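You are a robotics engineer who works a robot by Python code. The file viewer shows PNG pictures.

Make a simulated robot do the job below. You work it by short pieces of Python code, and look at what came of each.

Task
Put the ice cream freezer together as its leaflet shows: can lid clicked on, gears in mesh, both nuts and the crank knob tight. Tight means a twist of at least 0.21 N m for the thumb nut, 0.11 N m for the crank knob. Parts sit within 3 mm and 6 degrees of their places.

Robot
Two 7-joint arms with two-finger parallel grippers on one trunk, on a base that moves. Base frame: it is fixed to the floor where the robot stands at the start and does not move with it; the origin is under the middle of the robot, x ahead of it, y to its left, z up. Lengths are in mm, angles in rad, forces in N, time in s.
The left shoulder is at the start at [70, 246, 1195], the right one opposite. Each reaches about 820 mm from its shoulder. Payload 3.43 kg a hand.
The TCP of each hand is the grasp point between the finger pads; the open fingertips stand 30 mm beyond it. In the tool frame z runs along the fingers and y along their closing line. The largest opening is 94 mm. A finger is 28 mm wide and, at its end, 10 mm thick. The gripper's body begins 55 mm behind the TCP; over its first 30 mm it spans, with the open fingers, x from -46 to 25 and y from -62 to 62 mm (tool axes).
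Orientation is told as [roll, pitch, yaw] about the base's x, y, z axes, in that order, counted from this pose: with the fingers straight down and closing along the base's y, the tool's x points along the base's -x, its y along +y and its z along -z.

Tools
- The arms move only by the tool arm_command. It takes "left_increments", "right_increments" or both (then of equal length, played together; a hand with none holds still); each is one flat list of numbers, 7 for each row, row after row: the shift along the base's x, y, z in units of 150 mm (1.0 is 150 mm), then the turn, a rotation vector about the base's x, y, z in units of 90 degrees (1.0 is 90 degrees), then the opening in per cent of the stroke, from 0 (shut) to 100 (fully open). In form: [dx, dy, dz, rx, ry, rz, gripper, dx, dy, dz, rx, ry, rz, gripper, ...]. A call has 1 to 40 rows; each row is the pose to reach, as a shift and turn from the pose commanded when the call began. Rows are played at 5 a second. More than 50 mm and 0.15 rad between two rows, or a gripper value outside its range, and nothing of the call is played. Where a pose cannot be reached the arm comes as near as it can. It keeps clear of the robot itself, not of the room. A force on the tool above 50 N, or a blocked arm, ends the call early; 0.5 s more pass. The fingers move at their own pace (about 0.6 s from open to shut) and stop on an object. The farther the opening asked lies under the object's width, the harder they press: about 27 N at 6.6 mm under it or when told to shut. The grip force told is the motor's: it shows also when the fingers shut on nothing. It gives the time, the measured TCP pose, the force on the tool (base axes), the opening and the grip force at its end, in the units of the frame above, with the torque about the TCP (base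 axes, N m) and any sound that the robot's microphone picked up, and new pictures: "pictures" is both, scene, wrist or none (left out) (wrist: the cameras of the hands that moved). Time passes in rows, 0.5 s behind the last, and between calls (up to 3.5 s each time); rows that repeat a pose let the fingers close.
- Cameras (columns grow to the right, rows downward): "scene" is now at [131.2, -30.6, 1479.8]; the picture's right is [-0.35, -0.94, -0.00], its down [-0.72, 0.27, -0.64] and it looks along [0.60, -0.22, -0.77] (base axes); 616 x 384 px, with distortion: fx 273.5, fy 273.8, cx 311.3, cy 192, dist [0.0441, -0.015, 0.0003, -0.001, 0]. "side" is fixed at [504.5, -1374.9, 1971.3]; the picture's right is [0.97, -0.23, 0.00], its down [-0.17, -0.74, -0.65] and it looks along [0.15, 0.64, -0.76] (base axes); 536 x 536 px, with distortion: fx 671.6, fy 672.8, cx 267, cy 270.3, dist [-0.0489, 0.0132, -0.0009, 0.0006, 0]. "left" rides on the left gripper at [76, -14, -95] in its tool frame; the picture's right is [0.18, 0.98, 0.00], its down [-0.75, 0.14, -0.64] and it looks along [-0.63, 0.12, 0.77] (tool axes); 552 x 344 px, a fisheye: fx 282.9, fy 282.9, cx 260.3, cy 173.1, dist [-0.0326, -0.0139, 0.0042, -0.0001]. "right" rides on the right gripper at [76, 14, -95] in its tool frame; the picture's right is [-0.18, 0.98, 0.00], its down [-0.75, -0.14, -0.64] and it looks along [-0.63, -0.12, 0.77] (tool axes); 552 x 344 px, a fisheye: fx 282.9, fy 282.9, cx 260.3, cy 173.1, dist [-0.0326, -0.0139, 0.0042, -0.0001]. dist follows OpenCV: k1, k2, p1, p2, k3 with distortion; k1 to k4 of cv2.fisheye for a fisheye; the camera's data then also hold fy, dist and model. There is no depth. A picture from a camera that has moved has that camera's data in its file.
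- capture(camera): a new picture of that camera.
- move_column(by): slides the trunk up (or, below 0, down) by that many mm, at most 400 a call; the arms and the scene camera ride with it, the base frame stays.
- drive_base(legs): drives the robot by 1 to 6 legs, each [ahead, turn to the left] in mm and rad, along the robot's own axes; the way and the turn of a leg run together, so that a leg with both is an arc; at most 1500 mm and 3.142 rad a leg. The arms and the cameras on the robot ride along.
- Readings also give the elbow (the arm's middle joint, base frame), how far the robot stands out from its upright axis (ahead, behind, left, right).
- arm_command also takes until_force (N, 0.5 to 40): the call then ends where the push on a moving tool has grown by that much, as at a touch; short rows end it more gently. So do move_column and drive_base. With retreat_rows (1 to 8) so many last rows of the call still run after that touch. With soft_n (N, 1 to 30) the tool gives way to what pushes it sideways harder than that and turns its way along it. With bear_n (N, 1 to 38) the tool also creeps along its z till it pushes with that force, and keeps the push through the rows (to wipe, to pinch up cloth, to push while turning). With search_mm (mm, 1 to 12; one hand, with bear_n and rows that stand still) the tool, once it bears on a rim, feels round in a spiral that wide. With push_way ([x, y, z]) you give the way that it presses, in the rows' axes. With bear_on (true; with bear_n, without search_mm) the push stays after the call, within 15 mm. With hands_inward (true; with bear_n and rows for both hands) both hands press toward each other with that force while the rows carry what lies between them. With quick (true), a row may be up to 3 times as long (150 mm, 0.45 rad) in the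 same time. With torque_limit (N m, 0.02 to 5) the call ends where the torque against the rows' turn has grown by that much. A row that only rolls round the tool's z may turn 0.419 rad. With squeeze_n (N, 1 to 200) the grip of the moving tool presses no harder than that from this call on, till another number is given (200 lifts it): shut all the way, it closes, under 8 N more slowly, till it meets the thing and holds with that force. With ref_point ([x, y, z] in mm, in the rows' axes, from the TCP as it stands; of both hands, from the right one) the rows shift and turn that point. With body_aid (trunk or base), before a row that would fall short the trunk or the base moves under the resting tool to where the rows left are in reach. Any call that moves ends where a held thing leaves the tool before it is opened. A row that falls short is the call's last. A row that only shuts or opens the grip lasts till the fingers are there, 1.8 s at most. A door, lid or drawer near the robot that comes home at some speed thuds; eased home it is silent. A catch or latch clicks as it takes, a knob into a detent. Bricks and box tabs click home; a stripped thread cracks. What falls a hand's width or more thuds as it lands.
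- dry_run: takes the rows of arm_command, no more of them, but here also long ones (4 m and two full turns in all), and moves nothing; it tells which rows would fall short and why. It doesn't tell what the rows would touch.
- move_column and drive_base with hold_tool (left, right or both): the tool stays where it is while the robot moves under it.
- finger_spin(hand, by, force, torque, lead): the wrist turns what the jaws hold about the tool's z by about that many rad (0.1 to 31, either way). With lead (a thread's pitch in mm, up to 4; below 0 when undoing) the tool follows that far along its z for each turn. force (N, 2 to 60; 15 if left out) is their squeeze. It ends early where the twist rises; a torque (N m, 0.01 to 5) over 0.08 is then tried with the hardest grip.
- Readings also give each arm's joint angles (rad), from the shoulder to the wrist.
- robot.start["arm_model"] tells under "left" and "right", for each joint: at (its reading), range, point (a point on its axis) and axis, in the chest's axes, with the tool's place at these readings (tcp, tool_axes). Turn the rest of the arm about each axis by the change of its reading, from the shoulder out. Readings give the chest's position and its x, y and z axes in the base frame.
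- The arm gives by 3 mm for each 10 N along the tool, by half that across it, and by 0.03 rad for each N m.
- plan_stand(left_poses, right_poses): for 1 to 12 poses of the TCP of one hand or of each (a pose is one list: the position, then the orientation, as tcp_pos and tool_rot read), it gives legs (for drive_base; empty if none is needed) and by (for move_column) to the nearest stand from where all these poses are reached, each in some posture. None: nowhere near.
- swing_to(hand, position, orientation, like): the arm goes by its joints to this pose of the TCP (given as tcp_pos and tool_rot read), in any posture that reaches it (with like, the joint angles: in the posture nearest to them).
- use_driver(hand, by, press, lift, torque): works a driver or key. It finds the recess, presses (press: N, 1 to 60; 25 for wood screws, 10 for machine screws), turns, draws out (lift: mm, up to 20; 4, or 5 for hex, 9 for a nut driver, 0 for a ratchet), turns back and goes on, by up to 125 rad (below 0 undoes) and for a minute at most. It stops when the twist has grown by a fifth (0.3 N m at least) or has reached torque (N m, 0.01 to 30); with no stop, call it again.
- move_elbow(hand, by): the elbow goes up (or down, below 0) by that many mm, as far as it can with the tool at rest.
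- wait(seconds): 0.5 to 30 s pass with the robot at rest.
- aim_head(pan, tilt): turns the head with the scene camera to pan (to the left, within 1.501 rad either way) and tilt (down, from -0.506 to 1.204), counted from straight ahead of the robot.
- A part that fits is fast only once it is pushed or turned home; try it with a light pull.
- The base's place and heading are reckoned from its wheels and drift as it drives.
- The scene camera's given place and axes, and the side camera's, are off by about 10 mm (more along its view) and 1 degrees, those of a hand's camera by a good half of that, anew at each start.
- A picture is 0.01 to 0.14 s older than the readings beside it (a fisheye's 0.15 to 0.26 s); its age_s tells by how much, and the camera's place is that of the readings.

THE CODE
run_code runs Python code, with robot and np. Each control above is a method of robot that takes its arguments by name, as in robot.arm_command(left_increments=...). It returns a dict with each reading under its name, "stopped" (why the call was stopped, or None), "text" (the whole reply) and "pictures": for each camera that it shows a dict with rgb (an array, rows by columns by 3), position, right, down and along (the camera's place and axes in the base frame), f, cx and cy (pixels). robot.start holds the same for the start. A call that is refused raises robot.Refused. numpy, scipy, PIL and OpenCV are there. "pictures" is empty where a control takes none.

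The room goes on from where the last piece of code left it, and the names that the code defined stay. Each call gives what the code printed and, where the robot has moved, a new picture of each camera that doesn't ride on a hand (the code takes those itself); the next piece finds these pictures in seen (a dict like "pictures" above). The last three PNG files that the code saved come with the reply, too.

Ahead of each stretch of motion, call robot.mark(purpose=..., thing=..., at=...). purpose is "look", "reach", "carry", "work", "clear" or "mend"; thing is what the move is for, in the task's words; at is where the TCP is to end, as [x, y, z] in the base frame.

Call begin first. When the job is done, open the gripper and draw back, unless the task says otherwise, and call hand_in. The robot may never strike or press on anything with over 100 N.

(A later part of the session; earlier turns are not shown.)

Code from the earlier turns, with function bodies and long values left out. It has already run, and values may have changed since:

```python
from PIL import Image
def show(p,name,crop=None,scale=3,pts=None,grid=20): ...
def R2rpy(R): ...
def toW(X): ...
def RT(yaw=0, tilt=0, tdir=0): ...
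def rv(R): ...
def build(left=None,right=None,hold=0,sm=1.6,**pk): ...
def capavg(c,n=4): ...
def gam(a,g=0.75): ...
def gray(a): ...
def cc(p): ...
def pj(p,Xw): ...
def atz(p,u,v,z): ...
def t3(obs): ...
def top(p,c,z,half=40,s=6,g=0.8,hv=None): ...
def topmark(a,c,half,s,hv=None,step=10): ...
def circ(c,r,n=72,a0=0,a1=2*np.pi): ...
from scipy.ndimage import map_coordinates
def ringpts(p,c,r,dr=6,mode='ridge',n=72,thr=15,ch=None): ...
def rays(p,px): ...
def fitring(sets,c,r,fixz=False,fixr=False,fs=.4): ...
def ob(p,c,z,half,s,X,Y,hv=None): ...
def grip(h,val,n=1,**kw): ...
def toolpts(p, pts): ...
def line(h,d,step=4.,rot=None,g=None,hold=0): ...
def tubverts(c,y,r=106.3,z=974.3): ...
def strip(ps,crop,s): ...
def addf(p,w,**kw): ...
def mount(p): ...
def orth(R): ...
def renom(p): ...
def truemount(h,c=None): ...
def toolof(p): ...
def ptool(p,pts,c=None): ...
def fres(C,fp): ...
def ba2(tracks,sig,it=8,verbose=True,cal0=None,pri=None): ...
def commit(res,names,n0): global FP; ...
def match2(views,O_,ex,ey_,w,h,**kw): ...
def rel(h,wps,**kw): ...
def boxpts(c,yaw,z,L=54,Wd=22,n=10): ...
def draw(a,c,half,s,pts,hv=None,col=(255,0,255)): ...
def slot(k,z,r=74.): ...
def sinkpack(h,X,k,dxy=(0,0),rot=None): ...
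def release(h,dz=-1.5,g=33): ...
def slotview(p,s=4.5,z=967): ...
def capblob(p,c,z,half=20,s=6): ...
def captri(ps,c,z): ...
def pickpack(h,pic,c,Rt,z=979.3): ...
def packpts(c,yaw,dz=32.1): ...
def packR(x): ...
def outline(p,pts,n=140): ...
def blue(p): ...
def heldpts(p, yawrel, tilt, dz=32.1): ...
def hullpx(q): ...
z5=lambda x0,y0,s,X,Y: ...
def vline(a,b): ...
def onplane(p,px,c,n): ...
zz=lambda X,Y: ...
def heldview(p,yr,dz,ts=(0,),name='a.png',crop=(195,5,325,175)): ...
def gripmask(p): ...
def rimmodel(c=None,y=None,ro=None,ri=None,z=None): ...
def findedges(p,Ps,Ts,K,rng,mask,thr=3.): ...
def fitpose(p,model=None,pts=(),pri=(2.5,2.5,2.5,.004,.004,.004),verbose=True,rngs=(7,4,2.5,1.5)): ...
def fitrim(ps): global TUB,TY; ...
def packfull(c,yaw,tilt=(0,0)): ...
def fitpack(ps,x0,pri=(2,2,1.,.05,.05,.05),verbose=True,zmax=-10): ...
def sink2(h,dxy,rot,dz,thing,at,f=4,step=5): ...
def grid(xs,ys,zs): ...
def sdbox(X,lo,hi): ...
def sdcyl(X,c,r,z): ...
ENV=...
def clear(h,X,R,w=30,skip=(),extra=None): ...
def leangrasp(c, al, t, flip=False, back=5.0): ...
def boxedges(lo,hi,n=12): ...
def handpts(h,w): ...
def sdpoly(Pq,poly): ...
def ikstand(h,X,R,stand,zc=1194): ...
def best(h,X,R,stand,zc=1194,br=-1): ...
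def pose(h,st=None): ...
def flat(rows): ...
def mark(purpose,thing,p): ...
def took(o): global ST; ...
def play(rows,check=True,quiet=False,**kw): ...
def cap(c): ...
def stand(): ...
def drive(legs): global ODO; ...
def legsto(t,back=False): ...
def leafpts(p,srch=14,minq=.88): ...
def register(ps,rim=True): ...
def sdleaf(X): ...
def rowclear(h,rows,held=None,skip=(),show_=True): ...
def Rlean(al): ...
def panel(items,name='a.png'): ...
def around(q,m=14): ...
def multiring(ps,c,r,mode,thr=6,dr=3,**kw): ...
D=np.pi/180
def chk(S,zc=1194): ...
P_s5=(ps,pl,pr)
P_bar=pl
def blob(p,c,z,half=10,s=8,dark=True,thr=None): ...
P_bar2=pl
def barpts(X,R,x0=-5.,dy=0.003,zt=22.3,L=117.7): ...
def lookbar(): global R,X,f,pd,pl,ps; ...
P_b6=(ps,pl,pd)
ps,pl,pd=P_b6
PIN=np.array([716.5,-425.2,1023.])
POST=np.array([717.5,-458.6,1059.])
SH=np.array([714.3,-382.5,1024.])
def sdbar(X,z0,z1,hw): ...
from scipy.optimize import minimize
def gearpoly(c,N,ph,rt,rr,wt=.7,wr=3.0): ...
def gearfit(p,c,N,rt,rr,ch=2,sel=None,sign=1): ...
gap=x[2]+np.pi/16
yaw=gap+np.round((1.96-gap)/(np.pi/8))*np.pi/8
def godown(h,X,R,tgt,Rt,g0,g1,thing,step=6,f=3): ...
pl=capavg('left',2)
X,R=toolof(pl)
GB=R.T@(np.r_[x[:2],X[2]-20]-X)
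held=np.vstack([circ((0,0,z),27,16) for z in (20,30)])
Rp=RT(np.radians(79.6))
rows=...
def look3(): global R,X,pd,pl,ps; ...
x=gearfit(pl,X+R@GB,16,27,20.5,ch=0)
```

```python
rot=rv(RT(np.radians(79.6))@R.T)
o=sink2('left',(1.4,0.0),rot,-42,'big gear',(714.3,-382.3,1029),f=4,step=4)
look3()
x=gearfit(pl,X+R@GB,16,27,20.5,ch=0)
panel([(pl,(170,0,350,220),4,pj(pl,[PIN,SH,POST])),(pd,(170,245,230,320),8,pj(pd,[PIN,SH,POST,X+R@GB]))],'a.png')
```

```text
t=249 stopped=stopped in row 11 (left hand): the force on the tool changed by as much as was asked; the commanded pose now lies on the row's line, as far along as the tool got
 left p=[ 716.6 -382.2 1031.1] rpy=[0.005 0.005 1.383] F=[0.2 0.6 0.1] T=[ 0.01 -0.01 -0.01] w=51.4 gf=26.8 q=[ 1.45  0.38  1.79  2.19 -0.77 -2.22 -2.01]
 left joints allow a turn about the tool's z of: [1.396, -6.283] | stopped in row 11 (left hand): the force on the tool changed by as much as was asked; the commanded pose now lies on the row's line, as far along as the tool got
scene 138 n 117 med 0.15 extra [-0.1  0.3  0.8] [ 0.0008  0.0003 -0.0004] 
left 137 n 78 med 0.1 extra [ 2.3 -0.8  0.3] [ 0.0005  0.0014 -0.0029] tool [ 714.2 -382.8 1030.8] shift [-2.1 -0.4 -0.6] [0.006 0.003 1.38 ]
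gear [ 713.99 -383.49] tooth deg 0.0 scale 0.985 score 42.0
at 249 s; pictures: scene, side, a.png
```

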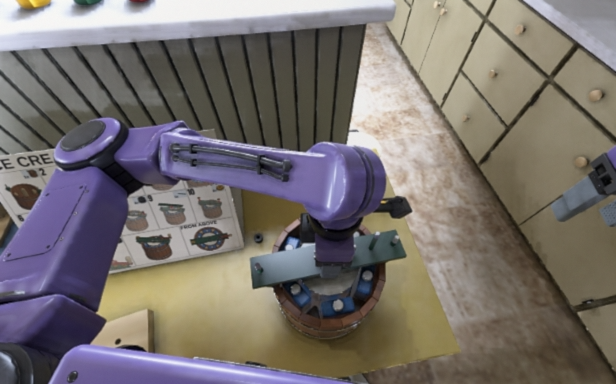

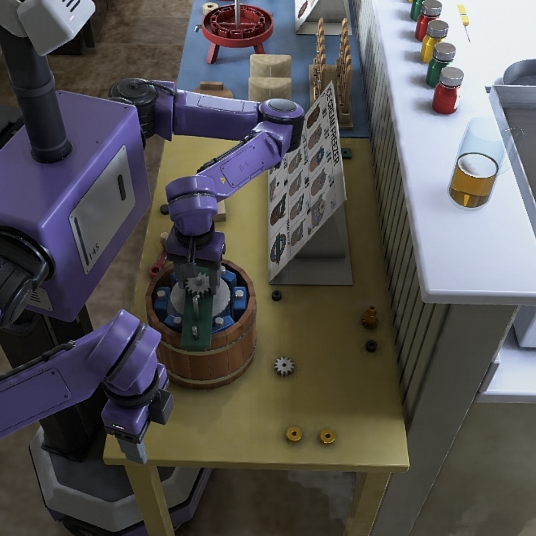

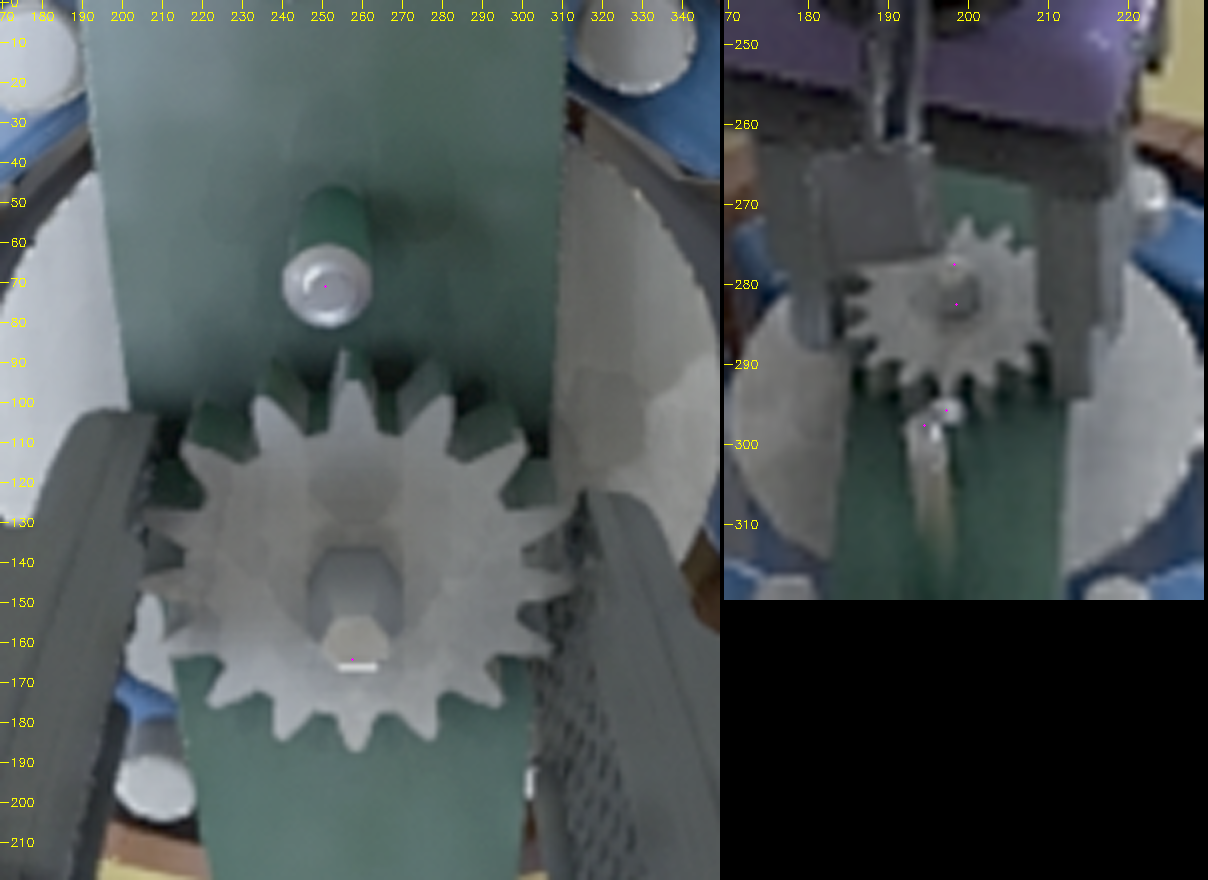

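```python
x=gearfit(P_s5[1],(881,-427,810),12,21,14.5); xs=gearfit(P_bar,(881,-427,810),12,21,14.5)
gap=xs[2]+np.pi/12; yaw=gap+np.round((np.radians(108)-gap)/(np.pi/6))*np.pi/6; print('yaw',np.degrees(yaw))
mark('clear','big gear',(716,-382,1075))
r=np.array([[0,0,-1,0,0,0,0],[0,0,-1,0,0,0,64],[0,0,-1,0,0,0,66]]+[[0,0,z,0,0,0,66] for z in (10,30,48,56)],float)
o=play({'left':r},quiet=True)
pl=capavg('left',3); fitpose(pl,pri=(1.5,1.5,1.5,.002,.002,.002)); P_b7=pl
xb=gearfit(pl,(714,-382.5,1008.5),16,27,20.5,ch=0)
print('pin',blob(pl,PIN,1023,8,dark=False))
Rg=RT(yaw)
rows=build(left=[((800,-395,1088),None,62,34),((876,-425,1050),Rg,60),((880,-427.5,960),Rg,60),((880,-427.5,885),Rg,60,28)])
rowclear('left',rows)
play(rows,check='only')
show(dict(rgb=gam(pl['rgb'])),'a.png',(150,0,380,200),4,pts=pj(pl,gearpoly((xb[0],xb[1],1008.5),16,xb[2],27*xb[3],20.5*xb[3])))
```

```text
gear [ 882.12 -428.03] tooth deg 17.1 scale 0.992 score 44.5
gear [ 883.52 -425.17] tooth deg 16.6 scale 0.967 score 31.0
yaw 121.60317944786215
left 140 n 83 med 0.11 extra [ 1.7 -1.4  0.8] [ 0.0036  0.0006 -0.001 ] tool [ 714.4 -383.8 1086.4] shift [-1.6 -0.2 -1.2] [0.007 0.    1.383]
gear [ 714.14 -382.85] tooth deg 0.1 scale 0.998 score 63.2
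pin (array([ 716.73, -425.29, 1023.  ]), np.float64(6.17))
clear [36, 34, 41, 56, 64, 61, 54, 48, 40, 26, 25, 22, 13, 13, 13] worst (13.2, 'body', 'tub') row 12
15 every row is in reach
at 251 s; pictures: scene, side, a.png
```

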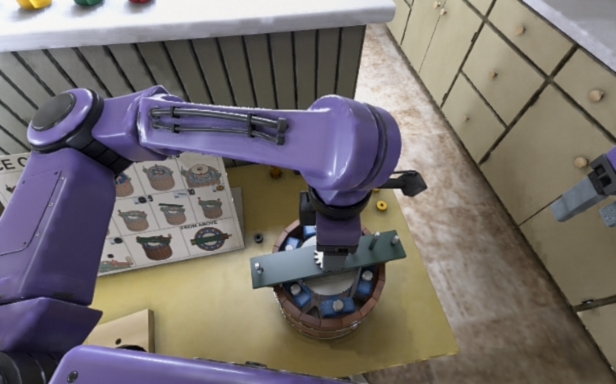

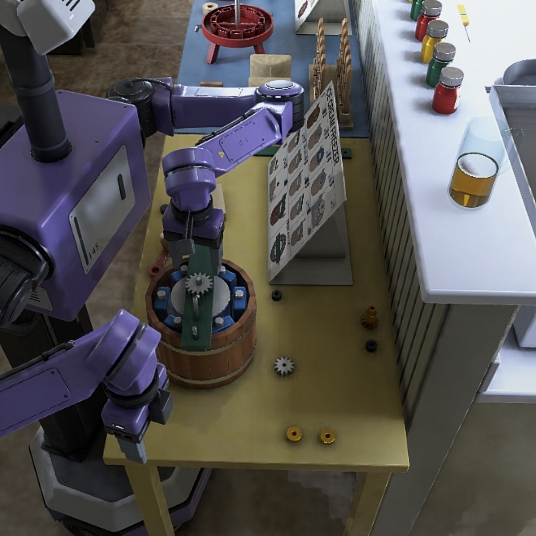

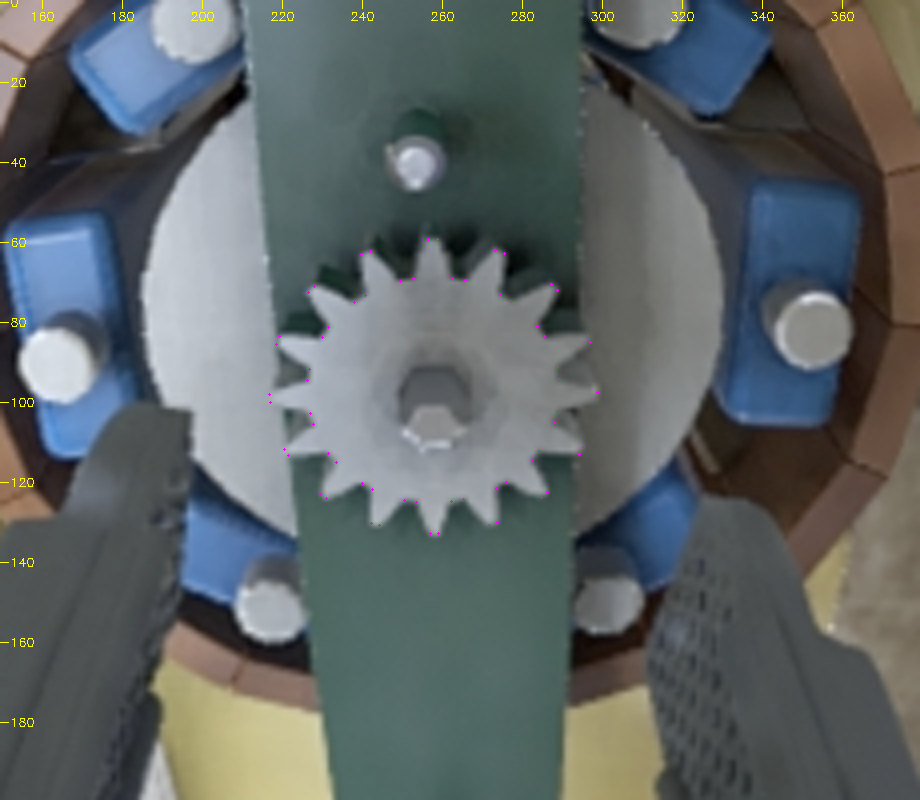

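```python
ENV['bg']=lambda X:sdcyl(X,SH,27,1009)
rows=build(left=[((800,-395,1088),None,62,34),((880,-425,1050),Rg,60),((882.5,-427.5,960),Rg,60),((882.5,-427.5,885),Rg,60,28)])
mark('reach','small gear',(880,-427.5,831))
o=play(rows)
pl=capavg('left',3); X,R=toolof(pl); print(X,R2rpy(R))
x=gearfit(pl,(881,-427.5,810),12,21,14.5); P_sg=pl
print(blob(pl,x,810,8))
show(dict(rgb=gam(pl['rgb'])),'a.png',None,2,pts=pj(pl,gearpoly((x[0],x[1],810),12,x[2],21*x[3],14.5*x[3])))
```

```text
t=254 stopped=None
 left p=[ 883.6 -424.7  883.8] rpy=[-2.000e-03 -3.000e-03  2.125e+00] F=[0.4 0.4 0.2] T=[-0.03  0.02  0.  ] w=56.5 gf=0.0 q=[ 1.2   0.33  1.71  1.59 -1.29 -1.94 -2.  ]
 left joints allow a turn about the tool's z of: [1.047, -5.934]
[ 883.03992293 -425.1438864   883.77732512] [-5.32511390e-04 -3.07726449e-03  2.12555887e+00]
gear [ 882.12 -427.23] tooth deg 17.0 scale 0.978 score 55.1
(array([ 882.07, -427.34,  810.  ]), np.float64(8.27))
at 254 s; pictures: scene, side, a.png
```

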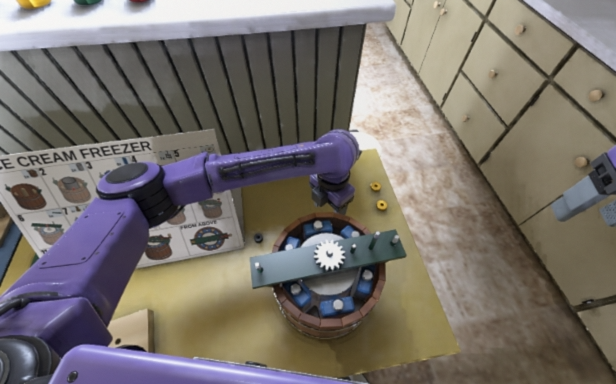

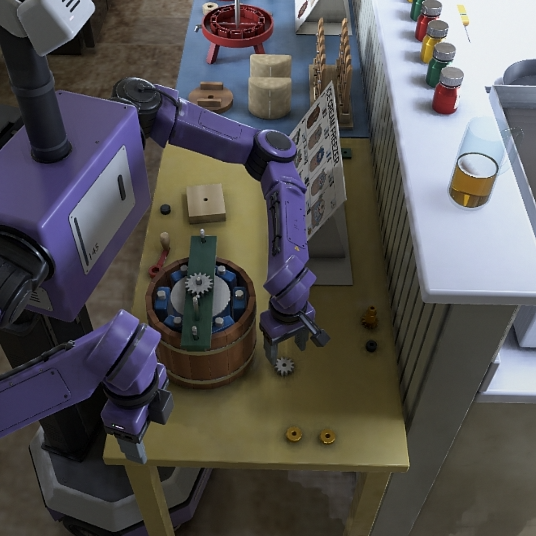

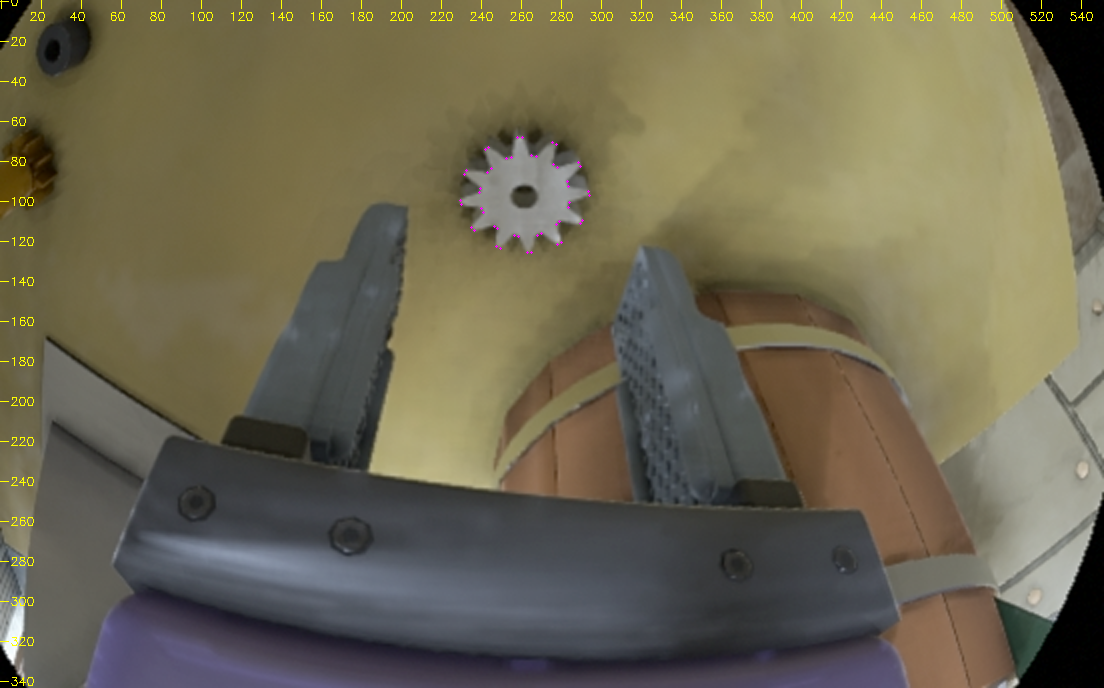

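```python
yaw=np.radians(122.0)
o=godown('left',X,R,(x[0]+.5,x[1],831.5),RT(yaw),60,54,'small gear')
pl=capavg('left',2); X,R=toolof(pl); x=gearfit(pl,(x[0],x[1],810),12,21,14.5)
e=R.T@(np.r_[x[:2],810]-X); print('before closing',e.round(2))
d=R@np.array([0,e[1],0])
o=play({'left':np.array([[d[0],d[1],0,0,0,0,0]]*3,float)},check=False)
pl=capavg('left',3); X,R=toolof(pl); x=gearfit(pl,(x[0],x[1],X[2]-21.5),12,21,14.5)
GS=R.T@(np.r_[x[:2],X[2]-21.5]-X); TS=(x[2]-R2rpy(R)[2])%(np.pi/6); print('in hand',GS.round(2),'tooth rel',np.degrees(TS), blob(pl,x,X[2]-21.5,8))
show(dict(rgb=gam(pl['rgb'])),'a.png',(150,60,380,230),4,pts=pj(pl,gearpoly((x[0],x[1],X[2]-21.5),12,x[2],21*x[3],14.5*x[3])))
```

```text
move [ -0.4  -2.1 -52.3] [-0.003 -0.001  0.004]
t=257 stopped=None
 left p=[ 883.  -427.8  832.2] rpy=[-3.000e-03  1.000e-03  2.126e+00] F=[-0.4  1.1  1.3] T=[-0.01 -0.03 -0.01] w=51.1 gf=0.0 q=[ 1.11  0.31  1.68  1.52 -1.43 -1.83 -2.09]
 left joints allow a turn about the tool's z of: [0.873, -5.061]
gear [ 880.93 -426.58] tooth deg 17.0 scale 0.991 score 45.9
before closing [-1.84  0.37 22.36]
t=258 stopped=None
 left p=[ 882.6 -427.6  832.1] rpy=[0.    0.005 2.126] F=[ 0.3 -0.7  3. ] T=[ 0.04 -0.02  0.01] w=39.2 gf=27.3 q=[ 1.11  0.31  1.68  1.52 -1.44 -1.82 -2.09]
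 left joints allow a turn about the tool's z of: [0.873, -5.061] | left_mean force: [0.89, -0.31, 2.81] | right_mean force: [0.44, 0.41, -0.43]
gear [ 881.73 -426.66] tooth deg 17.2 scale 0.981 score 27.3
in hand [-1.2  -0.04 21.49] tooth rel 15.354412617792393 (array([ 881.83, -426.71,  810.44]), np.float64(8.34))
at 258 s; pictures: scene, side, a.png
```

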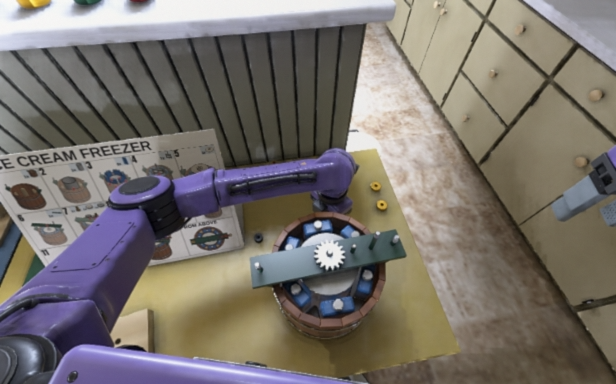

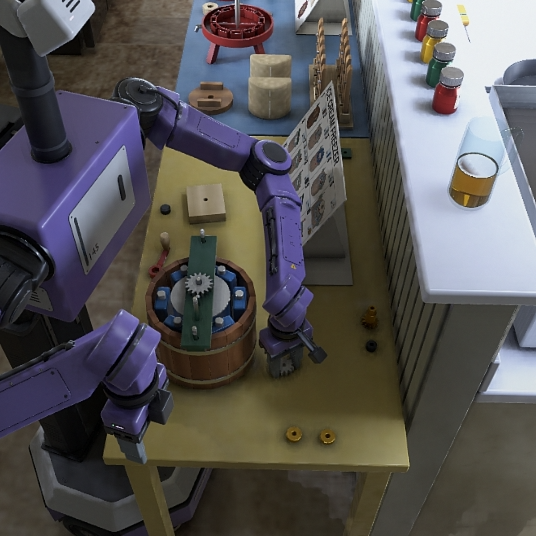

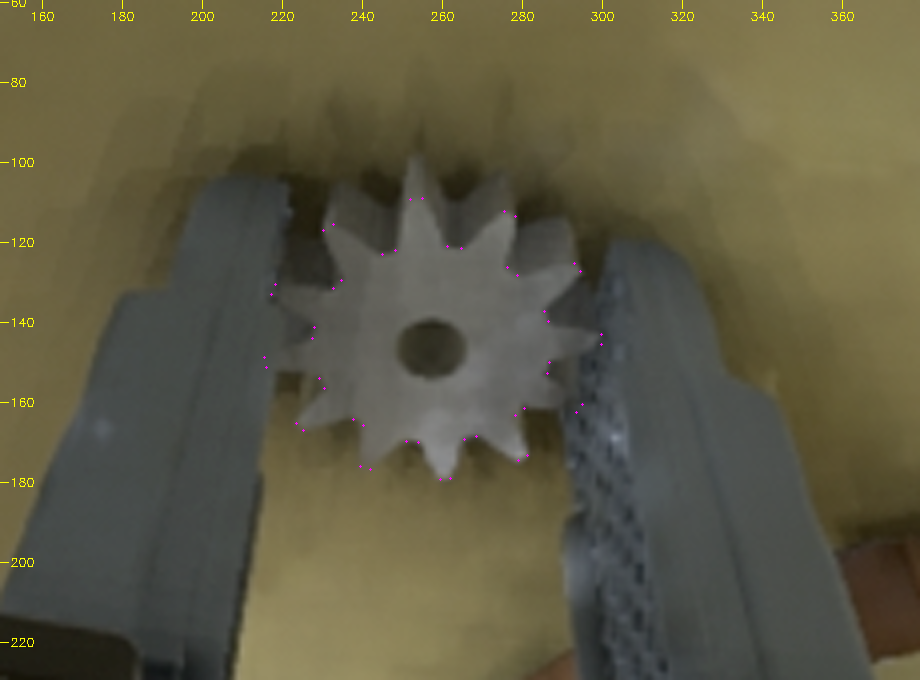

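```python
held=np.vstack([circ((-1.2,0,z),21,16) for z in (20,30)])
Rp=RT(np.radians(97.7)); tg=np.array([716.7+2.0,-425.3+.3,0])-Rp@np.array([GS[0],0,0]); print(tg)
rows=build(left=[((885,-427,900),None,0,28),((888,-426,1000),None,0),((860,-424,1078),RT(1.9),0),((770,-422,1096),Rp,0,34),((tg[0],tg[1]+1,1092),Rp,0,22),((tg[0],tg[1],1064),Rp,0,12)])
rowclear('left',rows,held=held,skip=(('finger','table'),('held','table')))
mark('carry','small gear',(716.7,-426.5,1029))
o=play(rows)
look3()
x=gearfit(pl,X+R@GS,12,21,14.5,ch=0)
xb=gearfit(pl,(714,-382.5,1008.5),16,27,20.5,ch=0)
print('post',blob(pl,POST,1059,7,dark=False))
panel([(pl,(170,0,350,240),4,pj(pl,[PIN,SH,POST])),(pd,(170,260,230,335),8,pj(pd,[PIN,SH,POST,X+R@GS]))],'a.png')
```

```text
[ 718.86045299 -426.18673593    0.        ]
clear [16, 16, 18, 19, 44, 44, 51, 68, 77, 52, 28, 15, 10, 10, 10, 9] worst (9.4, 'held', 'pins') row 15
t=262 stopped=None
 left p=[ 718.  -426.3 1064. ] rpy=[ 0.    -0.003  1.71 ] F=[ 0.8  0.5 -0.5] T=[ 0.01  0.   -0.01] w=39.2 gf=27.3 q=[ 1.63  0.24  1.75  2.   -0.69 -2.14 -1.76]
 left joints allow a turn about the tool's z of: [1.745, -6.109]
scene 145 n 137 med 0.13 extra [-0.3  0.1  0.7] [ 0.0013  0.0002 -0.0003] 
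left 144 n 96 med 0.11 extra [1.4 1.  0.2] [ 0.0014  0.0028 -0.0035] tool [ 716.6 -426.4 1064.6] shift [-1.3  0.6  0.6] [ 0.    -0.005  1.704]
gear [ 716.5  -425.02] tooth deg 22.9 scale 0.978 score 18.6
gear [ 713.65 -381.84] tooth deg 22.2 scale 1.001 score 20.9
post (array([ 719.08, -462.31, 1059.  ]), np.float64(7.61))
at 261 s; pictures: scene, side, a.png
```

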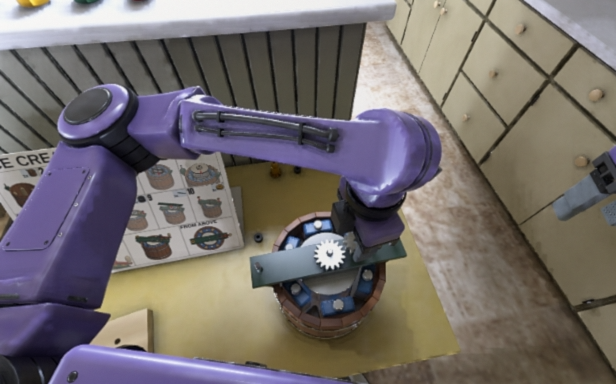

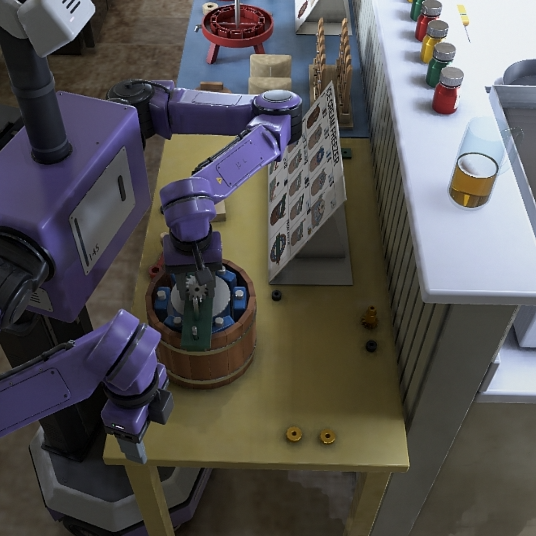

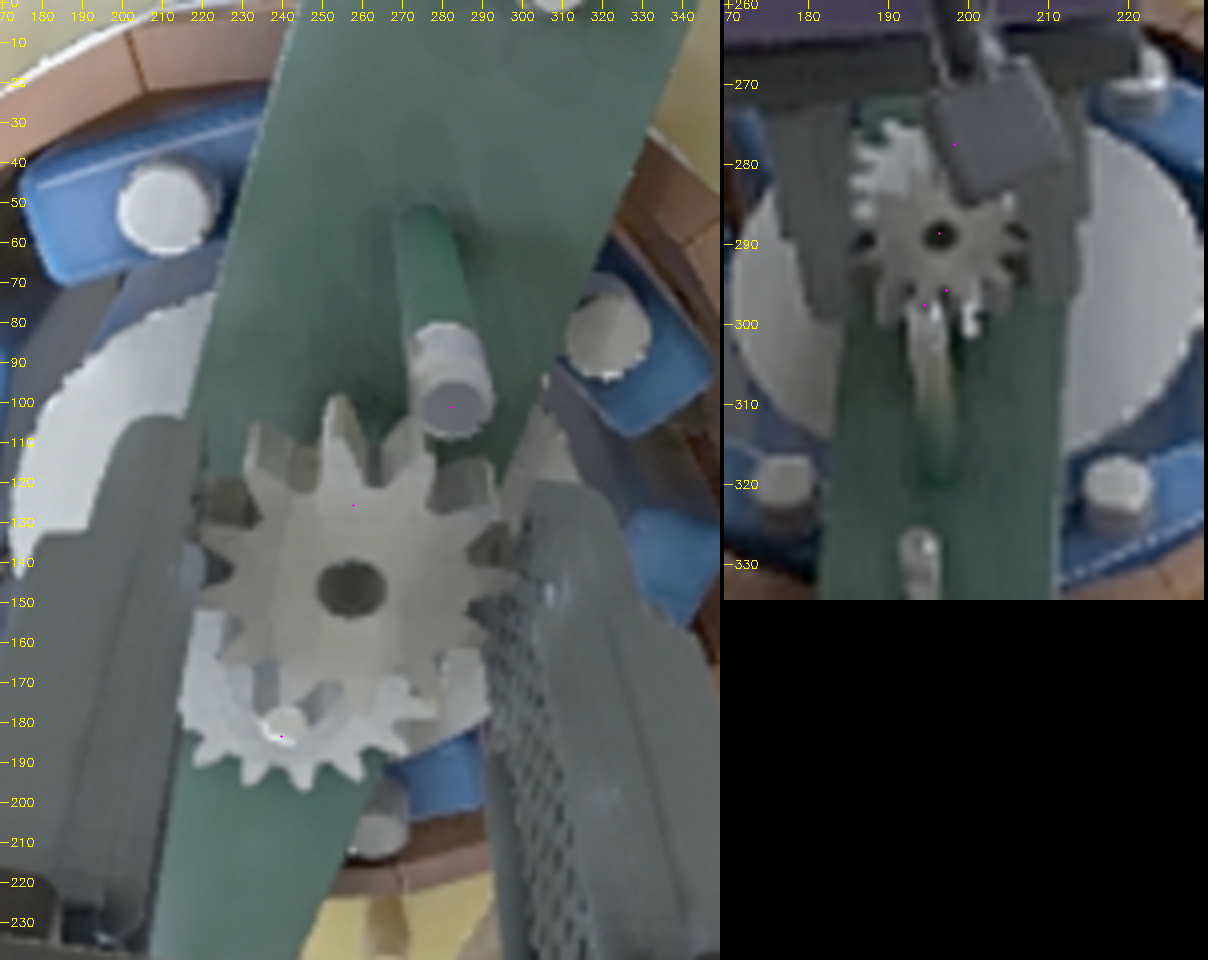

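```python
print('post',atz(pl,281.8,102,1059).round(1)); P_post=pl
rot=rv(RT(np.radians(97.7))@R.T)
o=sink2('left',(-0.7,0.4),rot,-40,'small gear',(716.7,-426.5,1029),f=4,step=4)
look3()
x=gearfit(pl,X+R@GS,12,21,14.5,ch=0)
panel([(pl,(170,30,350,240),4,pj(pl,[PIN,SH,POST])),(pd,(170,260,230,335),8,pj(pd,[PIN,SH,POST,X+R@GS]))],'a.png')
```

```text
post [ 717.6 -458.2 1059. ]
t=263 stopped=stopped in row 4 (left hand): the force on the tool changed by as much as was asked; the commanded pose now lies on the row's line, as far along as the tool got
 left p=[ 718.6 -427.9 1057.1] rpy=[-1.000e-03  2.000e-03  1.708e+00] F=[ 0.   0.7 -0.7] T=[0.02 0.03 0.  ] w=39.2 gf=26.9 q=[ 1.61  0.24  1.74  2.02 -0.72 -2.12 -1.76]
 left joints allow a turn about the tool's z of: [1.745, -6.109] | stopped in row 4 (left hand): the force on the tool changed by as much as was asked; the commanded pose now lies on the row's line, as far along as the tool got
scene 148 n 137 med 0.13 extra [-0.1  0.   0.8] [ 0.0011  0.0003 -0.0002] 
left 147 n 86 med 0.11 extra [1.1 0.5 1.2] [ 0.0004  0.0013 -0.0068] tool [ 716.6 -426.7 1055.8] shift [-1.3  0.8 -0.6] [0.003 0.003 1.702]
gear [ 716.45 -425.52] tooth deg 22.8 scale 0.968 score 17.0
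at 263 s; pictures: scene, side, a.png
```

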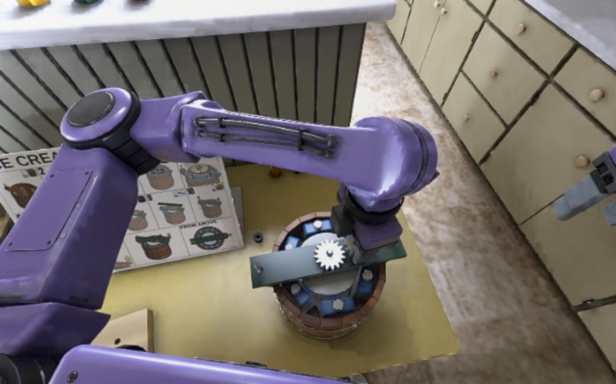

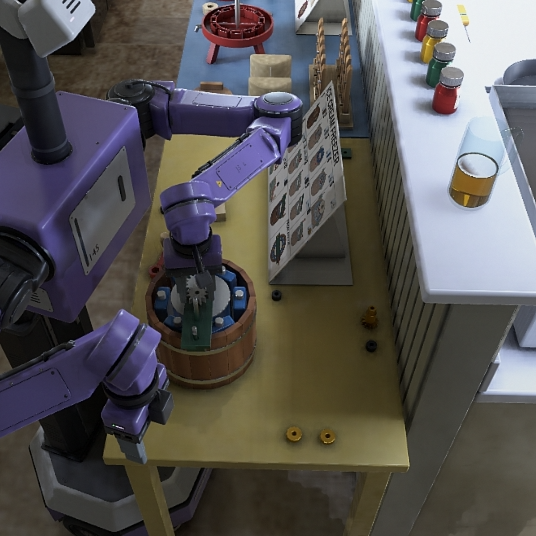

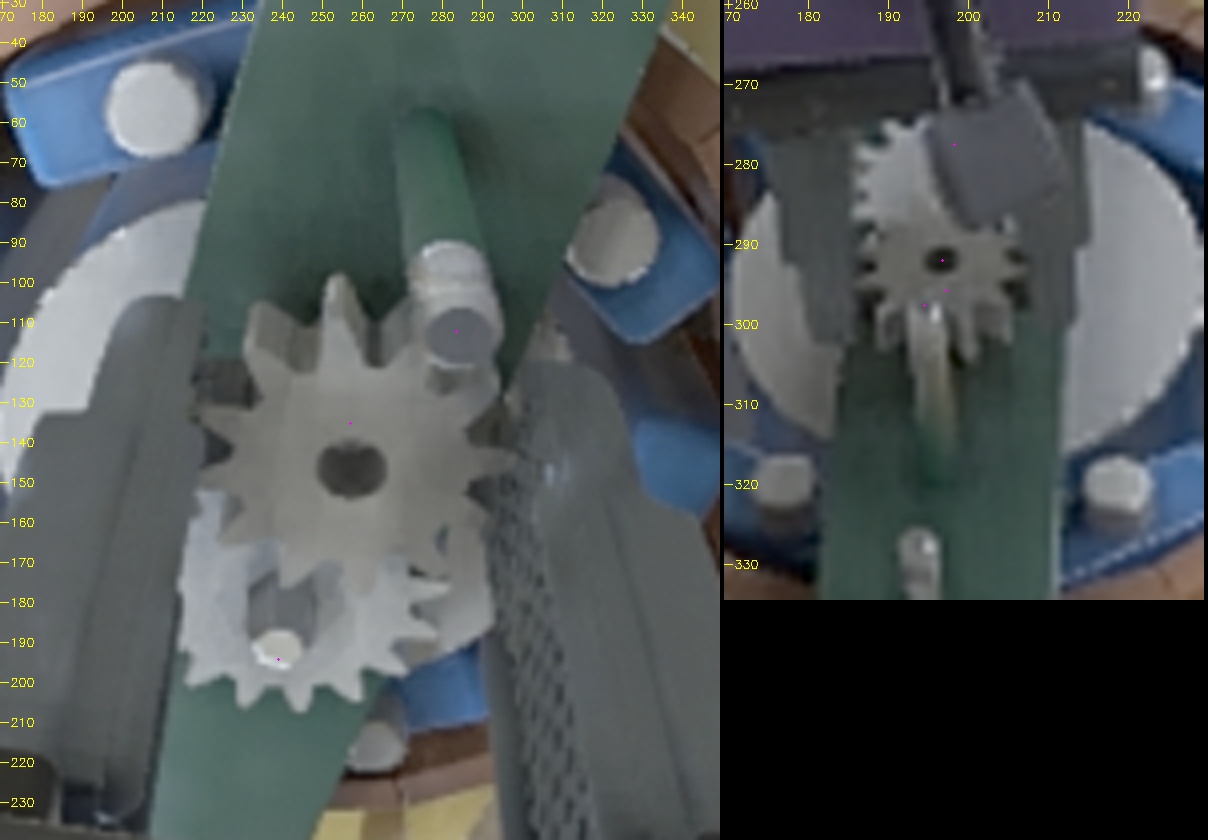

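```python
ps=capavg('scene',6); fitpose(ps,pts=leafpts(ps),pri=(.7,.7,.7,.001,.001,.001))
# scene picture with the pin in view (hand at the small gear)
q=seen_pin if 'seen_pin' in globals() else None
G=X+R@GS
panel([(ps,(310,215,390,280),12,pj(ps,np.vstack([circ(G,4.2,12),gearpoly(G,12,np.radians(22.8),21,14.5),[PIN,SH,POST]])))],'a.png')
for nm,q in (('b6',P_b6[1]),('b7',P_b7),('post',P_post),('now',pl)):
    print(nm,'cam',toW(cc(q)['position']).round(1))
    try: gearfit(q,(714,-382.5,1008.5),16,27,20.5,ch=0,sel=lambda Pp:Pp[:,1]>-385)
    except Exception as e: print(e)
ims=[]
for q in (P_b7,P_post,pl):
    c=(716,-425); a=top(q,c,998,35,4,hv=75); topmark(a,c,35,4,hv=75); ims.append(a)
Image.fromarray(np.vstack(ims)).save('b.png')
```

```text
scene 150 n 137 med 0.12 extra [-0.1 -0.   0.8] [ 0.0011  0.0003 -0.0001] 
b6 cam [ 730.7 -460.4 1174.9]
gear [ 714.9  -382.92] tooth deg 4.1 scale 0.981 score 0.0
b7 cam [ 714.3 -460.4 1178.1]
gear [ 714.11 -382.79] tooth deg 22.4 scale 0.995 score 32.3
post cam [ 740.2 -499.6 1156. ]
gear [ 713.7  -381.82] tooth deg 22.3 scale 1.001 score 20.5
now cam [ 740.3 -499.3 1147.8]
gear [ 713.7 -381.6] tooth deg 22.0 scale 1.002 score 19.7
at 263 s; pictures: a.png, b.png
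```

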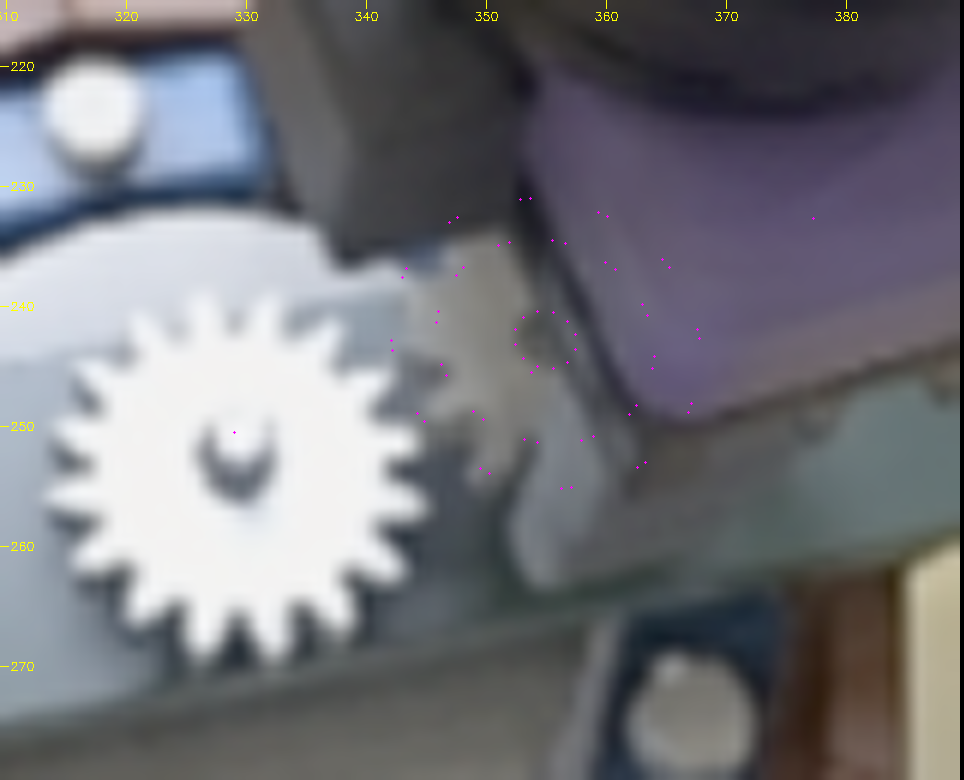

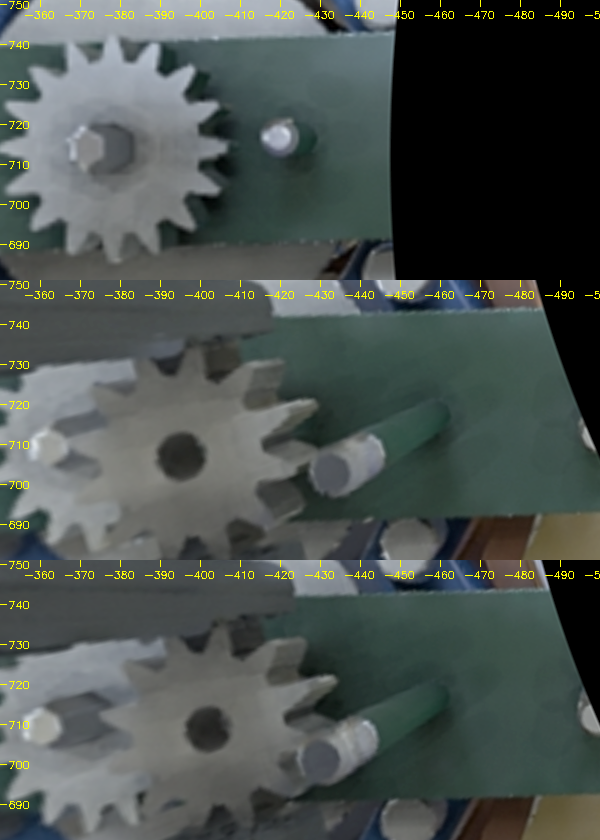

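```python
mark('carry','small gear',(716.7,-426.5,1029))
zs=[0,-2,-4,-6,-9,-12,-15,-18,-21,-24,-27,-30,-33]
r=np.array([[0,1.0,z,0,0,0,0] for z in zs],float)
o=play({'left':r},until_force=7)
look3()
x=gearfit(pl,X+R@GS,12,21,14.5,ch=0)
panel([(pl,(170,30,350,240),4,pj(pl,[PIN,SH,POST])),(pd,(170,260,230,335),8,pj(pd,[PIN,SH,POST,X+R@GS])),(ps,(310,215,390,280),8,None)],'a.png')
```

```text
t=266 stopped=stopped in row 13 (left hand): the force on the tool changed by as much as was asked; the commanded pose now lies on the row's line, as far along as the tool got
 left p=[ 718.1 -425.  1032. ] rpy=[-1.000e-03  2.000e-03  1.708e+00] F=[0.6 0.7 0.7] T=[ 0.01  0.   -0.02] w=39.2 gf=26.9 q=[ 1.56  0.25  1.71  2.04 -0.8  -2.09 -1.78]
 left joints allow a turn about the tool's z of: [1.745, -6.109] | stopped in row 13 (left hand): the force on the tool changed by as much as was asked; the commanded pose now lies on the row's line, as far along as the tool got
scene 152 n 131 med 0.12 extra [-0.1 -0.1  0.8] [ 0.0013  0.0003 -0.0002] 
left 151 n 86 med 0.12 extra [1.9 0.9 0.1] [ 0.0002  0.0012 -0.0041] tool [ 716.  -425.2 1032.1] shift [-1.9  0.2  0.5] [1.000e-03 3.000e-03 1.704e+00]
gear [ 715.93 -424.27] tooth deg 23.3 scale 0.985 score 21.1
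at 266 s; pictures: scene, side, a.png
```

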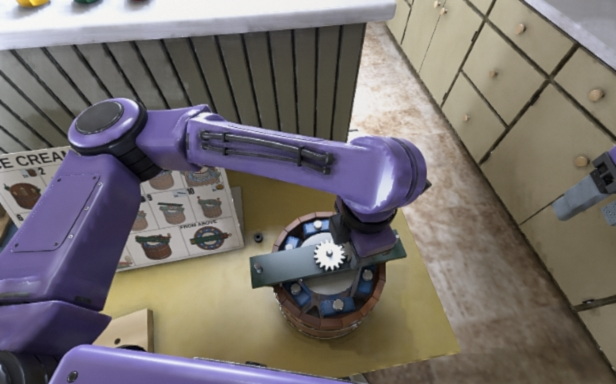

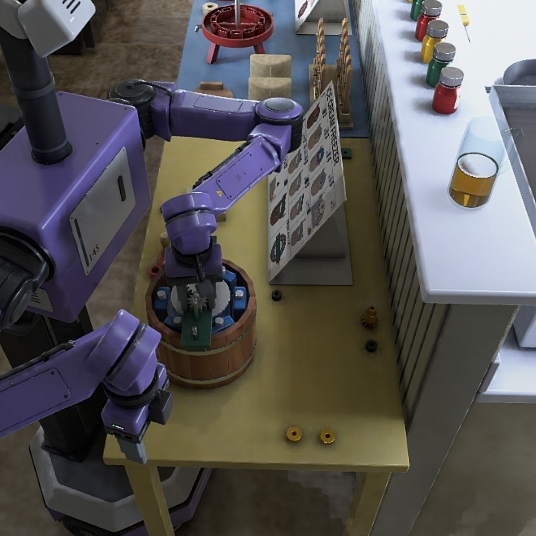

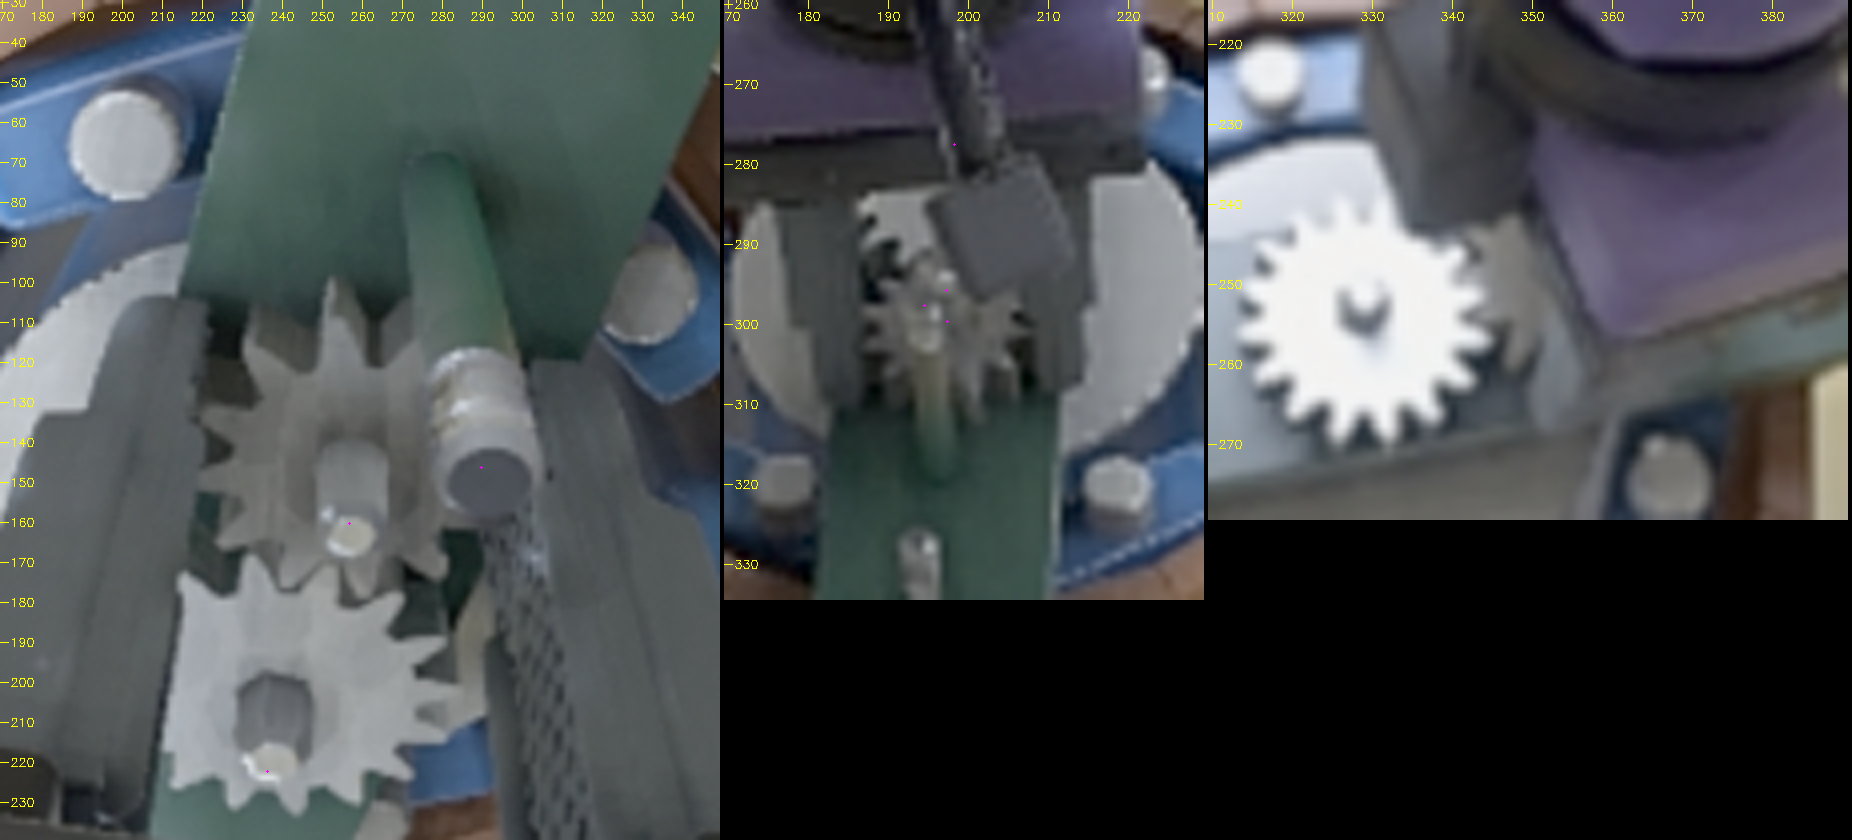

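```python
print('top',t3([(P_bar,423.6,48.3),(P_bar2,490.6,102.6)]))
ims=[]
for q,z,c in ((P_bar2,851,(1065.5,-305)),(P_bar2,836,(1065.5,-305)),(P_bar2,810,(1065.5,-305)),(P_bar,810,(1066,-303.5))):
    a=top(q,c,z,25,8); topmark(a,c,25,8); ims.append(a)
Image.fromarray(np.hstack(ims)).save('a.png')
S=stand(); print(S)
for y in (0,-30,-45,-60):
  for t in (8,12):
    Rg=RT(y*D,t*D,y*D); Xg=np.array([1063,-305,816])-Rg[:,2]*28
    b=best('left',Xg,Rg,S); print(y,t,b,clear('left',Xg,Rg,40,skip=('pinion','table')))
for t in (8,12):
    Rp=RT(-90*D,t*D,-90*D)
    for z in (1014,1090): print(t,z,best('left',np.array([717.5,-458.5,z])-Rp[:,2]*28,Rp,S))
```

```text
top (array([1065.4, -304.1,  851.3]), [0.2, 0.2])
[ 4.29717567e+02 -2.94110818e+02 -2.97842011e-01]
0 8 (0.86, array([ 1.58,  0.45,  1.06,  1.25, -1.2 , -1.21,  1.45]), array([ 859.,  -59., 1181.]), 19) (25.3, 'body', 'wall')
0 12 (0.87, array([ 1.6 ,  0.47,  1.03,  1.33, -1.31, -1.15,  1.54]), array([ 859.,  -54., 1186.]), 18) (32.1, 'body', 'wall')
-30 8 (0.89, array([ 1.58,  0.49,  1.06,  1.27, -1.17, -1.13,  0.86]), array([ 858.,  -49., 1182.]), 19) (16.6, 'body', 'wall')
-30 12 (0.96, array([ 1.55,  0.55,  1.12,  1.35, -1.32, -1.1 ,  0.92]), array([ 855.,  -31., 1175.]), 20) (22.6, 'body', 'wall')
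-45 8 (0.9, array([ 1.58,  0.5 ,  1.06,  1.26, -1.13, -1.12,  0.55]), array([ 858.,  -46., 1181.]), 19) (14.4, 'body', 'wall')
-45 12 (0.94, array([ 1.6 ,  0.54,  1.03,  1.33, -1.21, -1.01,  0.56]), array([ 856.,  -33., 1187.]), 19) (18.6, 'body', 'wall')
-60 8 (0.91, array([ 1.57,  0.51,  1.07,  1.23, -1.08, -1.12,  0.24]), array([ 858.,  -45., 1179.]), 20) (9.4, 'body', 'wall')
-60 12 (0.95, array([ 1.59,  0.55,  1.04,  1.3 , -1.12, -1.01,  0.22]), array([ 856.,  -32., 1184.]), 20) (12.4, 'body', 'wall')
8 1014 (0.48, array([ 1.56,  0.24,  1.68,  2.03, -1.  , -1.88,  1.12]), array([ 856., -124., 1195.]), 20)
8 1090 (0.54, array([ 1.53,  0.17,  1.93,  1.97, -0.74, -2.24,  1.32]), array([ 853., -143., 1191.]), 20)
12 1014 (0.43, array([ 1.55,  0.29,  1.68,  2.09, -1.07, -1.8 ,  1.08]), array([ 858., -110., 1192.]), 20)
12 1090 (0.48, array([ 1.51,  0.22,  1.94,  2.03, -0.82, -2.15,  1.27]), array([ 855., -130., 1187.]), 20)
at 266 s; pictures: a.png
```

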